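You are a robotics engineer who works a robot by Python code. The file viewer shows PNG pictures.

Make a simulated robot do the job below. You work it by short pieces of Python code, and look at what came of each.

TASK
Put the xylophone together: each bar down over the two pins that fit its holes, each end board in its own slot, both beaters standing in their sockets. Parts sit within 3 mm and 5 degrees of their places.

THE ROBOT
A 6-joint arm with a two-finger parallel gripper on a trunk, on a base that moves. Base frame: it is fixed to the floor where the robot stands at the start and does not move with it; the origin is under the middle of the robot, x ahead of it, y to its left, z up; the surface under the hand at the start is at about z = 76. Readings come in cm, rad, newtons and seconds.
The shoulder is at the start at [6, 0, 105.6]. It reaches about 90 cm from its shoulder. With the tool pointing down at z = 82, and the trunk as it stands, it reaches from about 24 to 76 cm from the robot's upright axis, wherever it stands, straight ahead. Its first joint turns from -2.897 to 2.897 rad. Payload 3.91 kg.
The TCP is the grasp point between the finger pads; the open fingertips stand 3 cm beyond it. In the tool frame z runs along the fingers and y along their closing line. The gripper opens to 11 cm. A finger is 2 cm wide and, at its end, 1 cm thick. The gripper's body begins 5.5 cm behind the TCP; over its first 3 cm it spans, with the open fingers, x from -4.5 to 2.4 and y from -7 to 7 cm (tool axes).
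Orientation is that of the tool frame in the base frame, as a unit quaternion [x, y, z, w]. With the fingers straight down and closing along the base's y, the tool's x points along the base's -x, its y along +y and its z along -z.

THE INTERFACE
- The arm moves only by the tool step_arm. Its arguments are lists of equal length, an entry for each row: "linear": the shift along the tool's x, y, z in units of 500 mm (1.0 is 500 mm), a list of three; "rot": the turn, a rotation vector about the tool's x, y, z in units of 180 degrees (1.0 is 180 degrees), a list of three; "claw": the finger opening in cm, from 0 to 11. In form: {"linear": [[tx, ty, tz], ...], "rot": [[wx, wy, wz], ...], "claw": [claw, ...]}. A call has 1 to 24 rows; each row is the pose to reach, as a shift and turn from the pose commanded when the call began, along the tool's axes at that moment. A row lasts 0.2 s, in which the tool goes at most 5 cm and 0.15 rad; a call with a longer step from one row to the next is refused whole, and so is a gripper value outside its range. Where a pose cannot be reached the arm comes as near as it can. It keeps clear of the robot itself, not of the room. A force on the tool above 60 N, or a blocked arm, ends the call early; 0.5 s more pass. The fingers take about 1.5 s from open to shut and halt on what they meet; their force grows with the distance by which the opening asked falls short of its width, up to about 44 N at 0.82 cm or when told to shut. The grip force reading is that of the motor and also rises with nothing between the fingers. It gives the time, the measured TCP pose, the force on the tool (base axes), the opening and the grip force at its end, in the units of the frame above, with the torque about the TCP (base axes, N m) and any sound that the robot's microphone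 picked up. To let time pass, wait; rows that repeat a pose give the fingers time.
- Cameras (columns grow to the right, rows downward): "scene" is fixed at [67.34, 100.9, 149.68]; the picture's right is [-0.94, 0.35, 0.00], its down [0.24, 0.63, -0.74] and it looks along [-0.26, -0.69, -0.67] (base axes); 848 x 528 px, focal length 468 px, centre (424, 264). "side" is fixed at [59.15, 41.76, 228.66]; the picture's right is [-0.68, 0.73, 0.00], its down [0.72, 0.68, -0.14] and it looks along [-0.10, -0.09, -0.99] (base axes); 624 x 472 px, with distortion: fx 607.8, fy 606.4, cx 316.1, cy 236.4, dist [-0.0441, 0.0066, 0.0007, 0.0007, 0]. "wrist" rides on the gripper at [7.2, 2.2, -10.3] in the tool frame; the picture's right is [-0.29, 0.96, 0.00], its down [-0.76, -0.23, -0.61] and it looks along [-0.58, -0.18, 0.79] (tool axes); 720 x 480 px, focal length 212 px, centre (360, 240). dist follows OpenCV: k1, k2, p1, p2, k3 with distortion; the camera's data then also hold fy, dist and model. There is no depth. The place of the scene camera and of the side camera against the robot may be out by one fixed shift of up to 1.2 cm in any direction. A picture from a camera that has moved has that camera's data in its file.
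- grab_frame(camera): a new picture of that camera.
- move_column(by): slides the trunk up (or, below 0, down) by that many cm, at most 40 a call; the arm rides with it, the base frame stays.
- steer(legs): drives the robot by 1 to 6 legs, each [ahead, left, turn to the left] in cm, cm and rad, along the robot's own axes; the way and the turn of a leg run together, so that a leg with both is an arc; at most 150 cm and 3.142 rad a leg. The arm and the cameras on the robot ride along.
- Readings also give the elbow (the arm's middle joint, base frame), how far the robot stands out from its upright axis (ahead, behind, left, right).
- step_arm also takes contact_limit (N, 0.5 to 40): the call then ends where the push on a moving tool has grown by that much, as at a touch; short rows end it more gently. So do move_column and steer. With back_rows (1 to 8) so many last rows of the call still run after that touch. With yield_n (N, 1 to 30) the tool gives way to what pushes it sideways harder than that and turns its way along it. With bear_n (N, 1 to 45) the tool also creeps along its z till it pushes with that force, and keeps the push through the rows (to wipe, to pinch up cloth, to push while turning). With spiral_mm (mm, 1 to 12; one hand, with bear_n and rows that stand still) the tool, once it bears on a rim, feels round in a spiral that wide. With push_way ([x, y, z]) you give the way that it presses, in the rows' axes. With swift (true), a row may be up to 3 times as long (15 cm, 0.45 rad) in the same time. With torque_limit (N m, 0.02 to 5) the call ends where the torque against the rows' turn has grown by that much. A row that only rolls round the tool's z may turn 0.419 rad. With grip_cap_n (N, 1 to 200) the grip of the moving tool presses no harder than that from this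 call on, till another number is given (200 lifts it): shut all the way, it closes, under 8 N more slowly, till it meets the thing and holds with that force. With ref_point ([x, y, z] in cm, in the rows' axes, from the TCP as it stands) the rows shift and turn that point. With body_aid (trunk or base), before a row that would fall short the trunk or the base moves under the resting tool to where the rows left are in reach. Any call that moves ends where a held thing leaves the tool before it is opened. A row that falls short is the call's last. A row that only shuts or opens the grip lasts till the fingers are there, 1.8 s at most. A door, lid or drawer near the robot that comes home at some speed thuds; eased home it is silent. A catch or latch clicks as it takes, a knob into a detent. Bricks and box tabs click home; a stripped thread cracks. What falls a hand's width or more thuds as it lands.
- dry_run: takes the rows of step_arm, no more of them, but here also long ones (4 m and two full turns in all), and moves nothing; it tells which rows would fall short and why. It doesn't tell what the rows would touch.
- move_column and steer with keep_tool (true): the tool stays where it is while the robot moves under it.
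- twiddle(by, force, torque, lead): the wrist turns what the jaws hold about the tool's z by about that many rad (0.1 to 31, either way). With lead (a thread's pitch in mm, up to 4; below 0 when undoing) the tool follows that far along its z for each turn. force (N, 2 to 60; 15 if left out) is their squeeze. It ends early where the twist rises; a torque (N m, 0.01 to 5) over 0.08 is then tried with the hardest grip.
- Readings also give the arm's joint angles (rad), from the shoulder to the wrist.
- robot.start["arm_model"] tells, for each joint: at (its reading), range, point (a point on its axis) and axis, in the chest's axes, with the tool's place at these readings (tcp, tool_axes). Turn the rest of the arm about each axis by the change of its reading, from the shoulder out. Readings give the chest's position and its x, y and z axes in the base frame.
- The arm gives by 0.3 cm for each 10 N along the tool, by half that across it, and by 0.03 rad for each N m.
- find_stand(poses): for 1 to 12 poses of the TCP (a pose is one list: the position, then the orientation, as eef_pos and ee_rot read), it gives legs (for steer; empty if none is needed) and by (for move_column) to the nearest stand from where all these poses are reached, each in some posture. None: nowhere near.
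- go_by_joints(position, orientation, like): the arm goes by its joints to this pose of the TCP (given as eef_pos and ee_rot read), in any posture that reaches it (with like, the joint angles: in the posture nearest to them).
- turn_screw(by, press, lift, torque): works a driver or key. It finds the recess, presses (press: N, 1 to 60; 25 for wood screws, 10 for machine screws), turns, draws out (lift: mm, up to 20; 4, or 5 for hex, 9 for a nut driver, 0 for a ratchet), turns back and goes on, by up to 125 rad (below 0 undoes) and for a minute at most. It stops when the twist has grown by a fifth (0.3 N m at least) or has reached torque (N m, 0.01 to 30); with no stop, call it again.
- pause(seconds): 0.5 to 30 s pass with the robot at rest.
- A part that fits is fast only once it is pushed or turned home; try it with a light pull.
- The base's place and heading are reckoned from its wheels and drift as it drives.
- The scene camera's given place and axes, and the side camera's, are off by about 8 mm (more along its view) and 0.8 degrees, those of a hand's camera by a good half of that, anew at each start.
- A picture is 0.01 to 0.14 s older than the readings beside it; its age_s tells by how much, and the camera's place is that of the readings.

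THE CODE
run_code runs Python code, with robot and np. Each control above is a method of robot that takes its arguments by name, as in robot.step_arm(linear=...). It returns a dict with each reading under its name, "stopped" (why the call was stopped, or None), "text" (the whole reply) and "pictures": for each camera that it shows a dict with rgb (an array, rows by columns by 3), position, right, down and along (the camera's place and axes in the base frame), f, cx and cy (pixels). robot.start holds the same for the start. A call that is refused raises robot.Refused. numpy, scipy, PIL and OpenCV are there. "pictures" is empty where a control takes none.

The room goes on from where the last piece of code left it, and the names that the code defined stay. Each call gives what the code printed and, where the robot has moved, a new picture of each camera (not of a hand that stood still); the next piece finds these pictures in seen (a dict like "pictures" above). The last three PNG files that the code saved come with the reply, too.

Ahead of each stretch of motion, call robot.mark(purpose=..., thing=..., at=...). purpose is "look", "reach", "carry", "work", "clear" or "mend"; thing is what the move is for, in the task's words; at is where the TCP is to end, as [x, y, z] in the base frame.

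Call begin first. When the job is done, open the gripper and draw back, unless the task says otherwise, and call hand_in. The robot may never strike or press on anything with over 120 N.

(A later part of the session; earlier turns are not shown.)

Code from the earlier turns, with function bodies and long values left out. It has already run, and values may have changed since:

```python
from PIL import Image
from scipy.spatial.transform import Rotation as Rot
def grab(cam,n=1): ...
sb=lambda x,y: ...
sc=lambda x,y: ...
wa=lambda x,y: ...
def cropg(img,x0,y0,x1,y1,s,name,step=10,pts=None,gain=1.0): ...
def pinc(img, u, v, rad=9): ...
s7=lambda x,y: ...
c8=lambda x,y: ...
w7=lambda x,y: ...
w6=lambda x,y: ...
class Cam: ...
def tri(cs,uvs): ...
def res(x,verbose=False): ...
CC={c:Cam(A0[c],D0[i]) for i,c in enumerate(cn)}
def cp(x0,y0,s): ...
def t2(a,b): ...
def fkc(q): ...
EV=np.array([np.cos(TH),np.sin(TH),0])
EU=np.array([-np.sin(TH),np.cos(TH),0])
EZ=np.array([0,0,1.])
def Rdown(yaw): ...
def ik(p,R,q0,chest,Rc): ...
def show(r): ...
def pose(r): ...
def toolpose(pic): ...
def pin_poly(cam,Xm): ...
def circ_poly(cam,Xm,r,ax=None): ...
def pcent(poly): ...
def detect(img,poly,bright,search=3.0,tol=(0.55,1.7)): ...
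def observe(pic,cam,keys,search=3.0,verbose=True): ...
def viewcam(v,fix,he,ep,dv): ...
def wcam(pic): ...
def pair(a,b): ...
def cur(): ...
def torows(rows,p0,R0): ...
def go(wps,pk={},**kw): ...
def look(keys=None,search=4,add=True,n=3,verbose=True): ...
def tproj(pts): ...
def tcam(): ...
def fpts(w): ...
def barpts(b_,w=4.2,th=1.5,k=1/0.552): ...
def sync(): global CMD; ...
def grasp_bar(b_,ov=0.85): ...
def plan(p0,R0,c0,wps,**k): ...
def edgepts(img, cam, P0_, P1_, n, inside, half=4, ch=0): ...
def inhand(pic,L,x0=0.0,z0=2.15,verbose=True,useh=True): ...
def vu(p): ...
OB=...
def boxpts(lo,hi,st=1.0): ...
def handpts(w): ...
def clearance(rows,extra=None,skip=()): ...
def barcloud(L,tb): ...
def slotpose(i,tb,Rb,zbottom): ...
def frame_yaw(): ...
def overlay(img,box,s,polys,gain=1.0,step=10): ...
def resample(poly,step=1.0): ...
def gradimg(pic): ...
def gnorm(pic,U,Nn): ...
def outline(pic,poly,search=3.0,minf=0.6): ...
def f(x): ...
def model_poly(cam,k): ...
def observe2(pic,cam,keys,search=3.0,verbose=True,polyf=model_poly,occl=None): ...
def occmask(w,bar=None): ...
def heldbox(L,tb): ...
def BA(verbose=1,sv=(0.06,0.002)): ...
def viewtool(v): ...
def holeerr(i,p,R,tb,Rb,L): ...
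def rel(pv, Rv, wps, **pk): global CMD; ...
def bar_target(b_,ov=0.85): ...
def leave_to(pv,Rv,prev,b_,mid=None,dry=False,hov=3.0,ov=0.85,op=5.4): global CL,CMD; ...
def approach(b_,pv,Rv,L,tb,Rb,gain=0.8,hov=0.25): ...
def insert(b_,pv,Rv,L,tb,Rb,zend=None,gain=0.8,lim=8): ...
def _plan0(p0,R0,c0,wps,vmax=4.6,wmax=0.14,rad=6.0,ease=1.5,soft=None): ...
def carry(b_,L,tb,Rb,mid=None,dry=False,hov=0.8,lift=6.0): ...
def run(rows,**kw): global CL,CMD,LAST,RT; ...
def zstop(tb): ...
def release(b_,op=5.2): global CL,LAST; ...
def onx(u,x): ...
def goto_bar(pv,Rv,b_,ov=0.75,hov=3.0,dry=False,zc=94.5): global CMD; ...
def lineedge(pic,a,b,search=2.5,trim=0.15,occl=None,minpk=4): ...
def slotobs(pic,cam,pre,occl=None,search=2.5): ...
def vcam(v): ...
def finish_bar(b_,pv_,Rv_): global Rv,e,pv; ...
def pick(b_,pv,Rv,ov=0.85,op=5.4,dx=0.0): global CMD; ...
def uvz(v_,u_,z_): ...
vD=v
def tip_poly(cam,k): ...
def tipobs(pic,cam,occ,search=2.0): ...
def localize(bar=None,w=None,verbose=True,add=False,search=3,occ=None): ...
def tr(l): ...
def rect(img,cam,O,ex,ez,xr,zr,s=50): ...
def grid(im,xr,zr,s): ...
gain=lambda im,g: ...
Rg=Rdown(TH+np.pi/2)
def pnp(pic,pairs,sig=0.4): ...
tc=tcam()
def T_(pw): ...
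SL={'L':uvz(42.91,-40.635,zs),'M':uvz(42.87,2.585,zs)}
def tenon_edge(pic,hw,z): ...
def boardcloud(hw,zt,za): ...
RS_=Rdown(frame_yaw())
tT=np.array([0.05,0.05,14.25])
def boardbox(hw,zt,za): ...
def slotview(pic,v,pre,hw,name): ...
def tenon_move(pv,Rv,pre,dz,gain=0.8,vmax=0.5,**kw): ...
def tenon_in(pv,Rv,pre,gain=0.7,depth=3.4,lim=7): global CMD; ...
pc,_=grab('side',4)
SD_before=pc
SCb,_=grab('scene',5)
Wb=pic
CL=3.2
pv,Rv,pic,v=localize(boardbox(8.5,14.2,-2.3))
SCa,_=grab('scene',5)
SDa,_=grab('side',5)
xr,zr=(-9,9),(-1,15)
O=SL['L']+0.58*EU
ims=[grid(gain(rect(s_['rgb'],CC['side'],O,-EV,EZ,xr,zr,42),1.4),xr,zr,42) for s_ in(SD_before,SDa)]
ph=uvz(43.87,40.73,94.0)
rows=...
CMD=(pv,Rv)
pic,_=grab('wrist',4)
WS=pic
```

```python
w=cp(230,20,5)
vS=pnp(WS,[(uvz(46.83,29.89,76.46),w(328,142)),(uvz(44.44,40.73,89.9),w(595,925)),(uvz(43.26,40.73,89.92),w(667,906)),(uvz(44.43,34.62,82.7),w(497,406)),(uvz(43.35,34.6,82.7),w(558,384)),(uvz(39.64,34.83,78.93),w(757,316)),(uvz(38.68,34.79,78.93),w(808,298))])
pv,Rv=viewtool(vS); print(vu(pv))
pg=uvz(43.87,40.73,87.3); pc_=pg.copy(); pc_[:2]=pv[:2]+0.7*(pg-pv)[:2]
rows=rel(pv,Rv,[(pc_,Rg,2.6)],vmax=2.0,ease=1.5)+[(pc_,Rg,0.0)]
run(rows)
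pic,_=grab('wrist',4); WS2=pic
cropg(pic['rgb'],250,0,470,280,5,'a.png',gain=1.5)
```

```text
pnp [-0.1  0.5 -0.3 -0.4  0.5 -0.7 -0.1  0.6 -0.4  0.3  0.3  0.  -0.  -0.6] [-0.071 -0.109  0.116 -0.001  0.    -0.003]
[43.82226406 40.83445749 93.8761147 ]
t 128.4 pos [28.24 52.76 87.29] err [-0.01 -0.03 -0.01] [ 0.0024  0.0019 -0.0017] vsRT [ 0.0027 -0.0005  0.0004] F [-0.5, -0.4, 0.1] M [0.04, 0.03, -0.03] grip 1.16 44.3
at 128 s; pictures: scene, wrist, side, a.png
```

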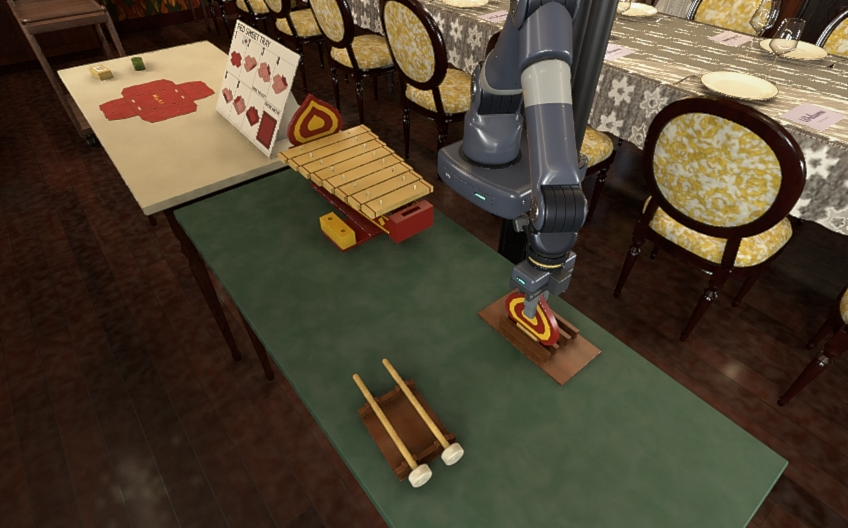

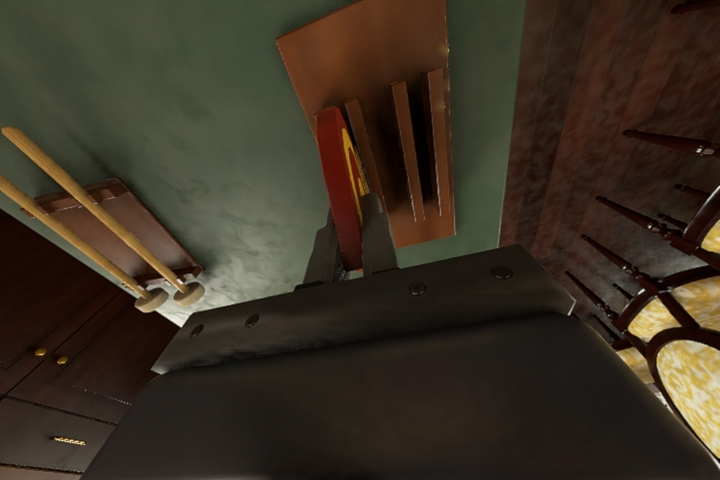

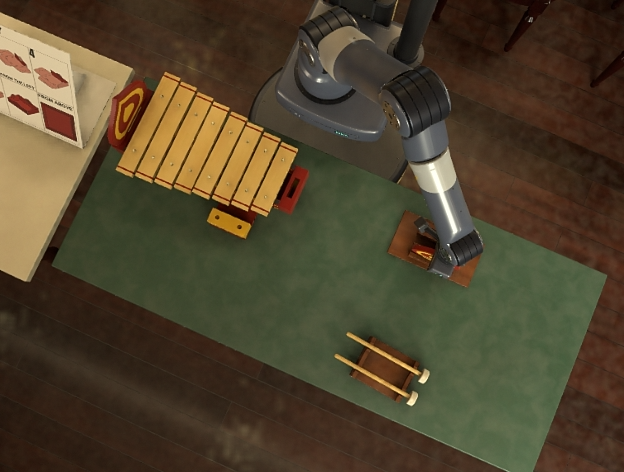

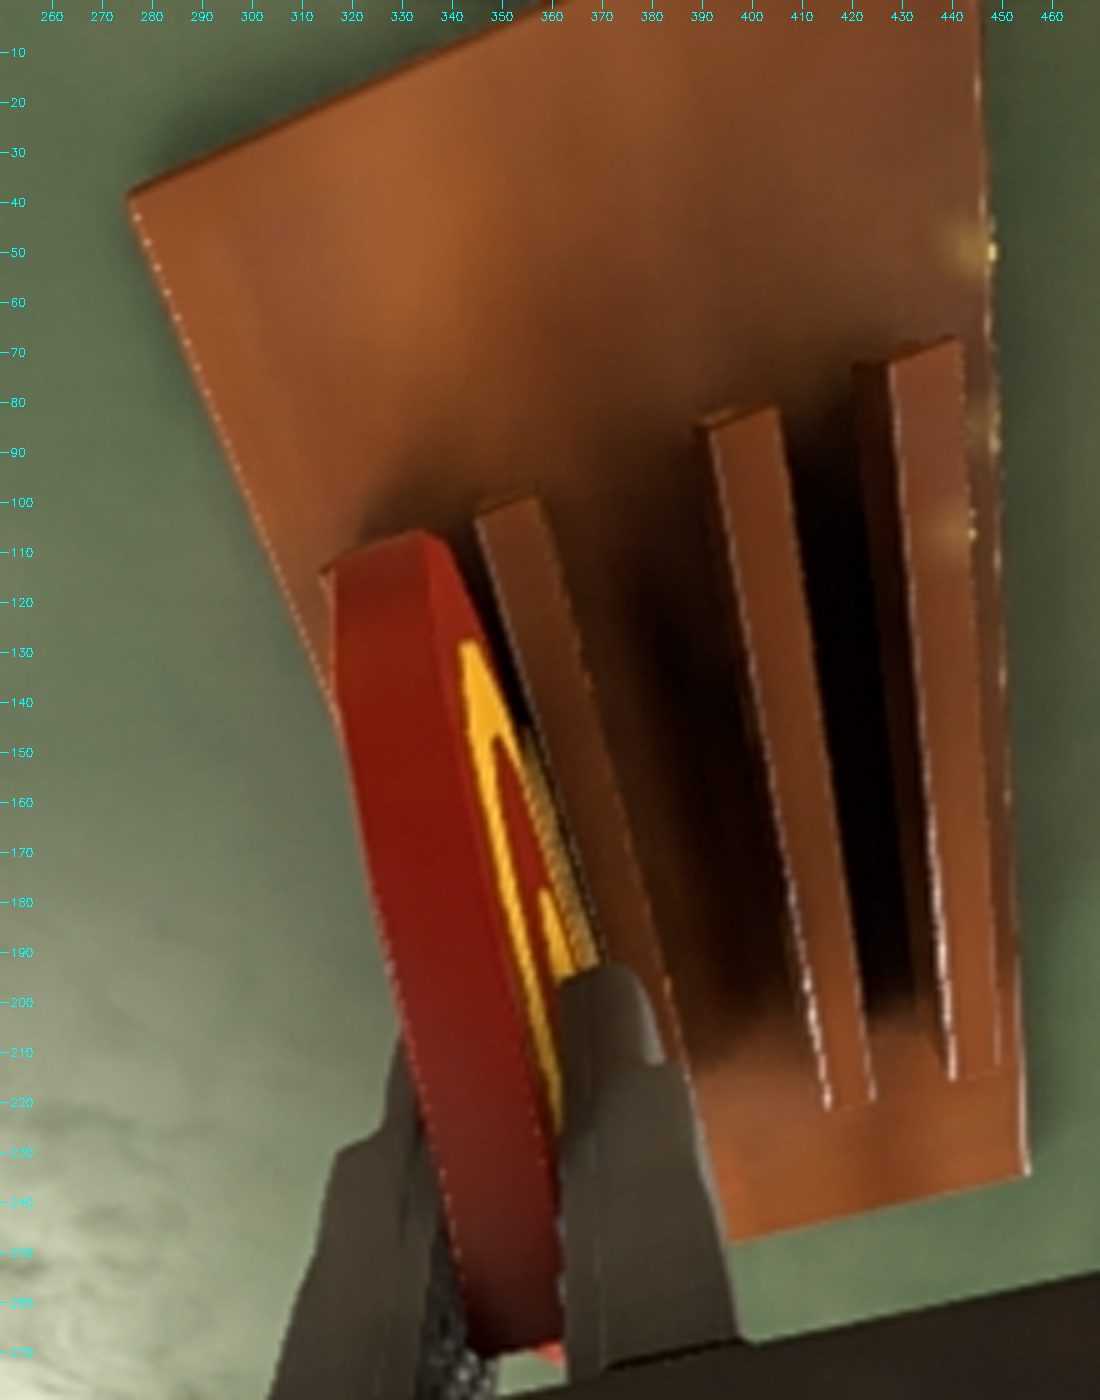

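```python
w=cp(250,0,5); cS=vcam(vS); w0=cp(230,20,5)
far=cS.onz(w0(1042,941),76.46); r3=cS.onz(w0(890,267),78.93); r4=cS.onz(w0(943,250),78.93)
vS2=pnp(WS2,[(uvz(46.83,29.89,76.46),w(127,197)),(uvz(39.64,34.83,78.93),w(710,430)),(uvz(38.68,34.79,78.93),w(779,406)),(far,w(1030,1174)),(r3,w(890,364)),(r4,w(961,341))])
pv,Rv=viewtool(vS2); print(vu(pv))
print('in tool: apex',T_(uvz(43.87,40.73,89.9)).round(2),'tenon bottom',T_(uvz(43.87,40.73,76.46)).round(2),'widest',T_(uvz(43.87,34.61,82.7)).round(2))
zW=T_(uvz(43.87,34.61,82.7))[2]; zA=T_(uvz(43.87,40.73,89.9))[2]
print('seen in tool: widest',tc.onz(w(337,565),zW).round(2),tc.onz(w(424,530),zW).round(2),'apex',tc.onz(w(468,1352),zA).round(2))
tT=T_(uvz(43.87,40.73,76.46)); tT[1]=0.05; tT[2]+=0.05; print(tT)
OB.pop('small'); OB['rack']=((36,34.7,76),(45.7,46.8,79))
CMD=(pv,Rv); p0,R0=CMD; ph=SL['M']+[0,0,0.8]-RS_@tT
rows=plan(p0,R0,CL,[(p0+[0,0,7],R0,None),(uvz(43.6,32,ph[2]+3),None,None),(ph+[0,0,3]+3*EU,RS_,None),(ph+[0,0,2],RS_,None),(ph,RS_,None)],vmax=4.6,wmax=0.145,rad=4)
cl=clearance([(a,b,1.2) for a,b,c in rows[1:]],boardcloud(6.2,tT[2],-2.7)); print(len(rows),cl,[vu(q[0]).round(1).tolist() for q in rows[:3]])
assert len(rows)<=24 and all(v[0]>0.5 for v in cl.values())
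robot.mark(purpose="carry",thing="small end board",at=(ph-[0,0,3.9]).round(2).tolist())
run(rows)
SLOTS=''; BB=boardbox(6.2,tT[2],-2.7)
pv,Rv,pic,v=localize(BB)
print('tenon - slot',vu(pv+Rv@tT-SL['M']).round(2),Rot.from_matrix(Rv@RS_.T).as_rotvec().round(4))
Image.fromarray(slotview(pic,v,'M',2.45,None)).save('a.png')
pc,_=grab('scene',5); cropg(pc['rgb'],380,160,445,235,14,'b.png',gain=1.4)
```

```text
pnp [ 0.   0.5 -0.1  0.1 -0.4 -0.7 -0.4 -0.  -0.  -0.   0.5 -0.1] [-0.187 -0.012  0.044 -0.    -0.001 -0.002]
[44.03634815 40.69507159 87.24869365]
in tool: apex [-0.04  0.16 -2.65] tenon bottom [-1.000e-02  1.700e-01  1.079e+01] widest [6.1  0.16 4.53]
seen in tool: widest [ 6.14 -0.53  4.53] [6.17 0.59 4.53] apex [-0.02 -0.62 -2.65]
[-6.12010656e-03  5.00000000e-02  1.08386168e+01]
17 {'frame': (0.7, 14), 'pins': (3.4, 13), 'bars': (1.9, 13), 'rack': (3.0, 0)} [[44.0, 40.7, 88.8], [44.0, 40.4, 92.9], [43.9, 38.4, 95.6]]
t 132.1 pos [39.68 16.34 96.66] err [-0.04  0.02  0.03] [0.0033 0.0016 0.0047] vsRT [ 0.0012 -0.0007  0.0057] F [-0.4, 0.1, -1.1] M [-0.01, 0.02, -0.02] grip 1.15 44.5
loc ['n1', 'n2', 'n4', 'n7', 'f0', 'f1', 'f3'] bad [] rms 0.23 dv [ 0.02  -0.025 -0.006  0.001 -0.     0.002] p [39.64 16.36 96.64]
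tenon - slot [-0.07  0.11  0.81] [0.0042 0.0026 0.003 ]
at 132 s; pictures: scene, wrist, side, a.png, b.png
```

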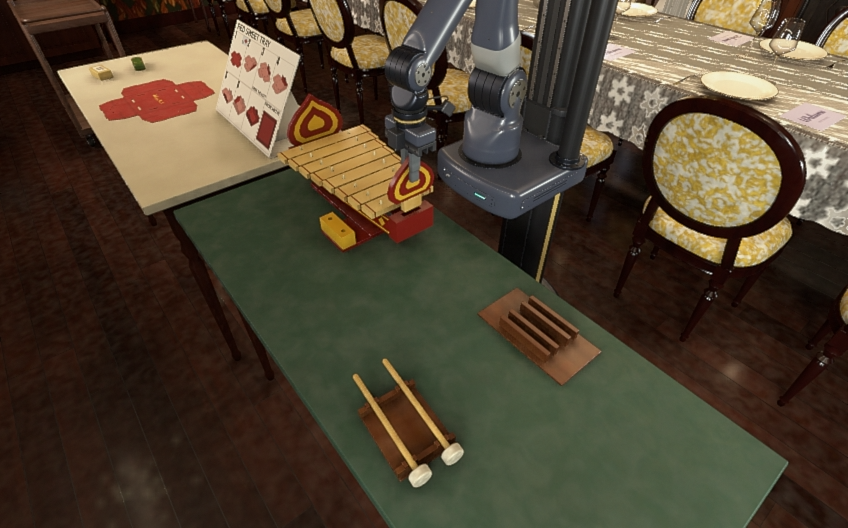

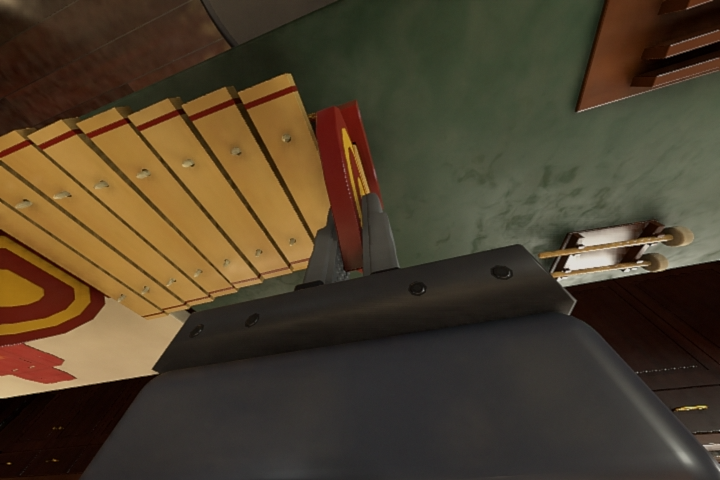

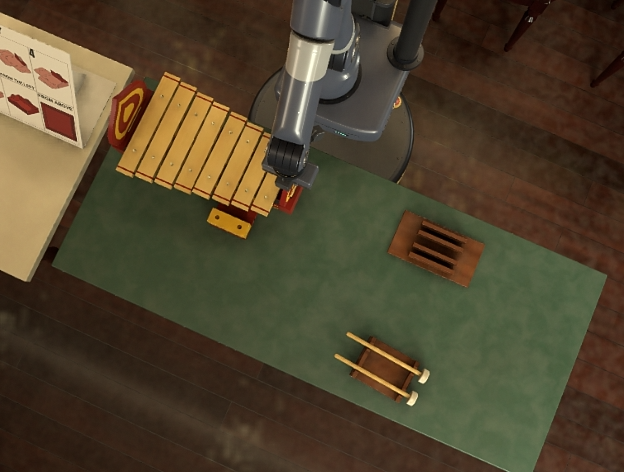

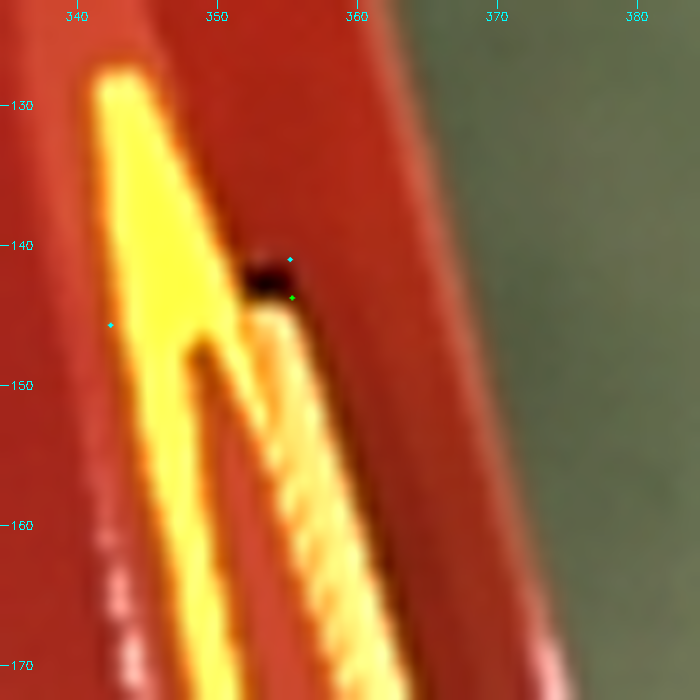

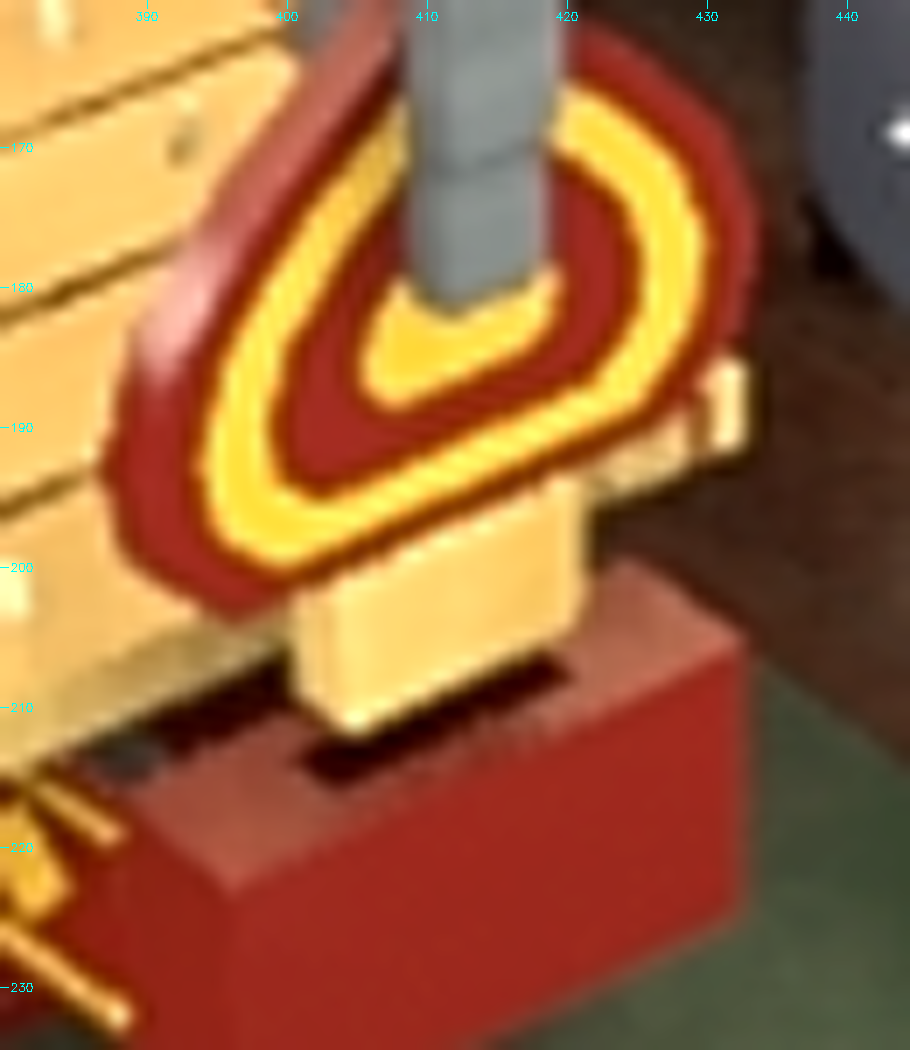

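```python
tenon_in(pv,Rv,'M',gain=0.6,depth=3.4)
pv,Rv,pic,v=localize(BB)
print('tenon - slot',vu(pv+Rv@tT-SL['M']).round(2),Rot.from_matrix(Rv@RS_.T).as_rotvec().round(4))
Image.fromarray(slotview(pic,v,'M',2.45,None)).save('a.png')
pc,_=grab('scene',5); cropg(pc['rgb'],380,160,445,235,14,'b.png',gain=1.4)
```

```text
t 134.6 pos [39.66 16.36 92.52] err [-0.03  0.02  0.09] [-0.0018 -0.006  -0.0047] vsRT [-0.     -0.0056 -0.0021] F [-1.1, -0.9, 3.4] M [0.01, -0.02, -0.04] grip 1.15 44.5
loc ['n4', 'n6', 'n7', 'f1', 'f2', 'f3', 'f4'] bad ['f0'] rms 0.31 dv [-0.035  0.025 -0.032  0.001 -0.001 -0.   ] p [39.65 16.31 92.55]
tenon - slot [-0.03 -0.01 -3.28] [-0.0014 -0.004  -0.0042]
at 135 s; pictures: scene, wrist, side, a.png, b.png
```

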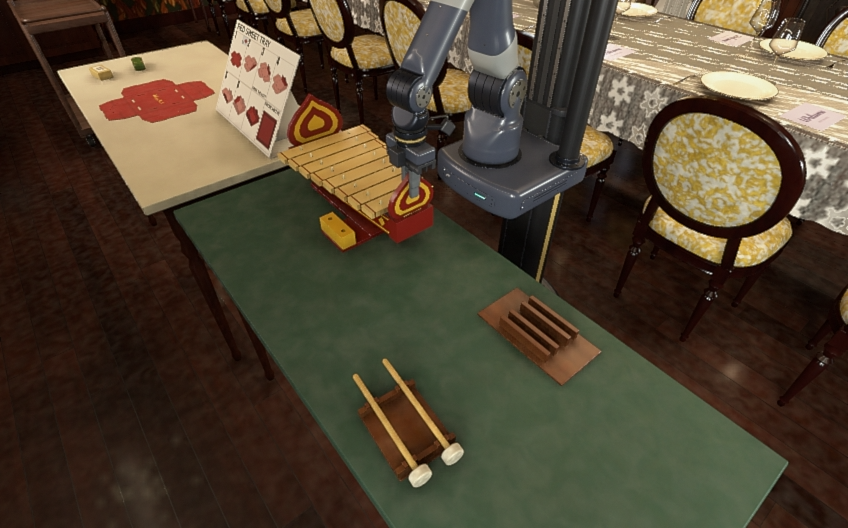

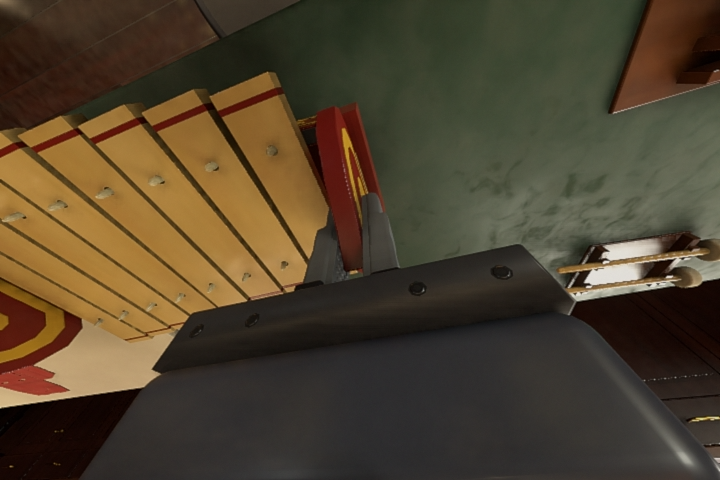

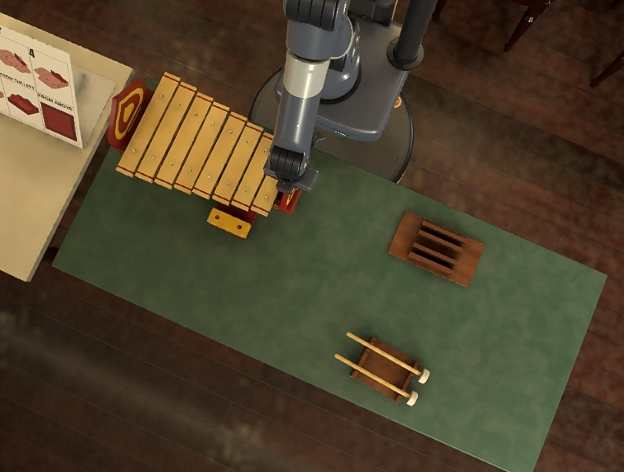

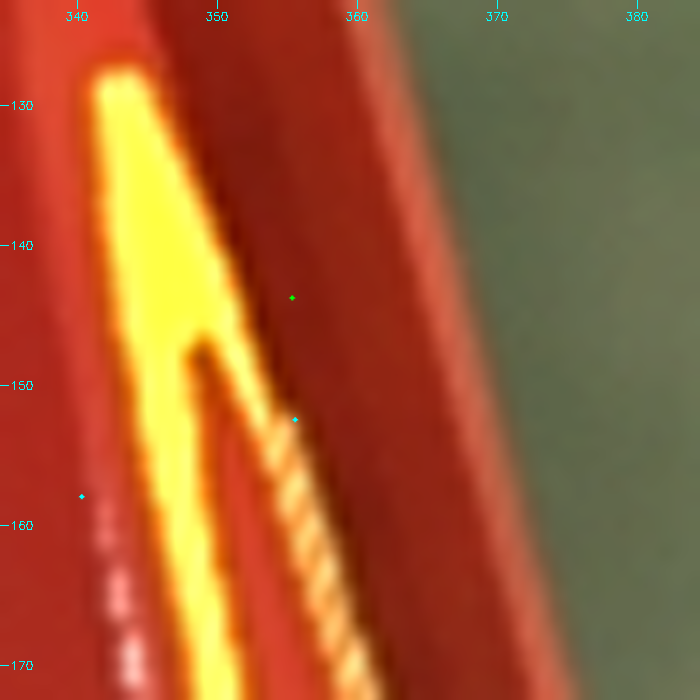

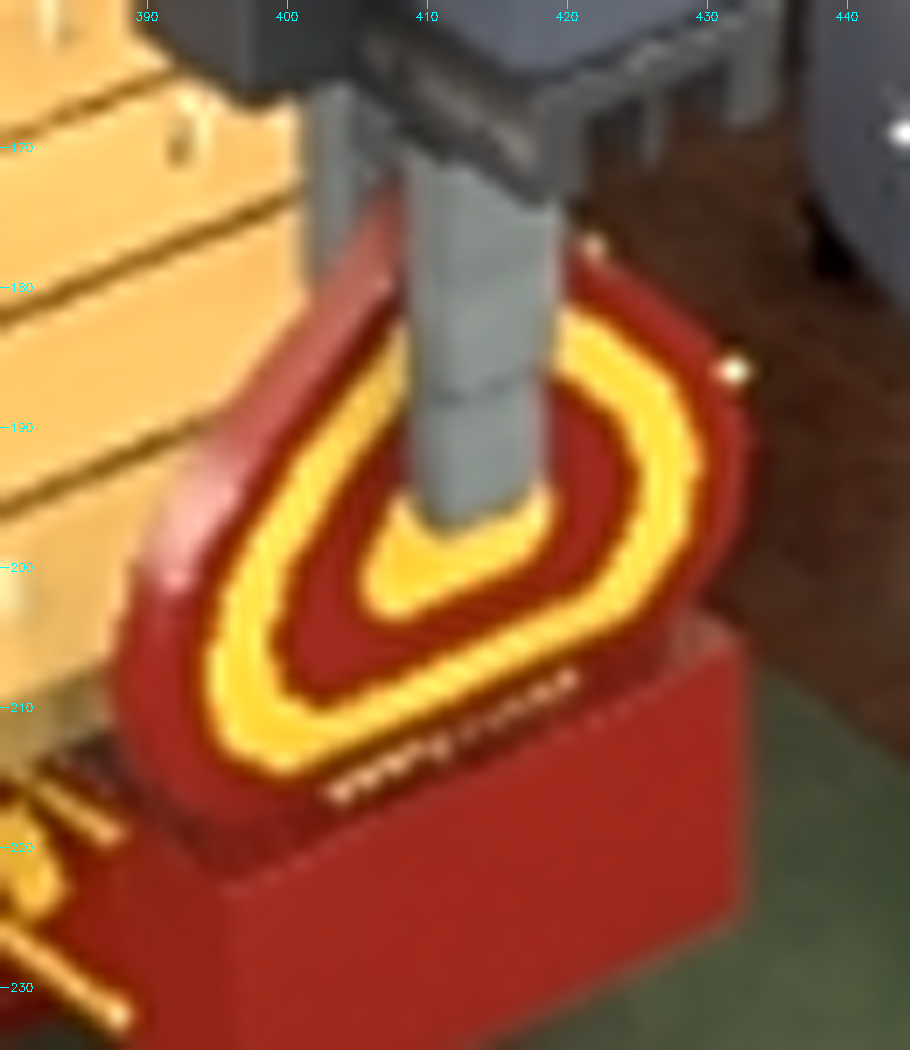

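```python
robot.mark(purpose="clear",thing="small end board",at=(pv+[0,0,8.5]).round(2).tolist())
LAST=robot.step_arm(linear=[[0,0,0]],rot=[[0,0,0]],claw=[3.2]); CL=3.2
OB['small']=((36.7,2,85),(49,3.2,95.3))
run(rel(pv,Rv,[(pv+[0,0,8.5],Rv,None)],vmax=3.0,ease=1.5))
SC2,_=grab('scene',6); SD2,_=grab('side',6)
for nm,c,us in (('scene',CC['scene'],[(617,296),(685,339),(782,403),(493,213)]),('side',CC['side'],[(507,49),(592,85)])):
    print(nm,[vu(c.onz(u,0)).round(0).tolist() for u in us])
print('base',vu(np.array([*LAST['robot x, y, heading'][:2],0])),LAST['robot x, y, heading'])
ims=[]
for pre,hw,ht in (('L',9,15),('M',9,15)):
    O=SL[pre]+0.58*EU; xr,zr=(-hw,hw),(-1,ht)
    ims.append(np.vstack([grid(gain(rect(s_['rgb'],CC[c],O,-EV,EZ,xr,zr,40),1.4),xr,zr,40) for s_,c in((SC2,'scene'),(SD2,'side'))]))
Image.fromarray(np.hstack(ims)).save('a.png')
cropg(WS2['rgb'],0,110,230,330,6,'b.png',gain=1.3)
cropg(vD['pic']['rgb'],480,0,720,230,6,'c.png',gain=1.3)
```

```text
t 137.5 pos [ 39.46  16.51 101.02] err [-0.19  0.19 -0.03] [ 0.0016 -0.001   0.0003] vsRT [ 0.0007 -0.004  -0.0016] F [0.5, 0.6, -0.8] M [0.0, 0.01, 0.02] grip 3.14 0.1
scene [[-59.0, 16.0, 0.0], [-60.0, 47.0, 0.0], [-60.0, 84.0, 0.0], [-60.0, -61.0, 0.0]]
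side [[-59.0, 47.0, 0.0], [-59.0, 84.0, 0.0]]
base [ 7.71629158 -1.05287432  0.        ] [7.64, 1.51, 0.332]
at 138 s; pictures: scene, wrist, side, a.png, b.png, c.png
```

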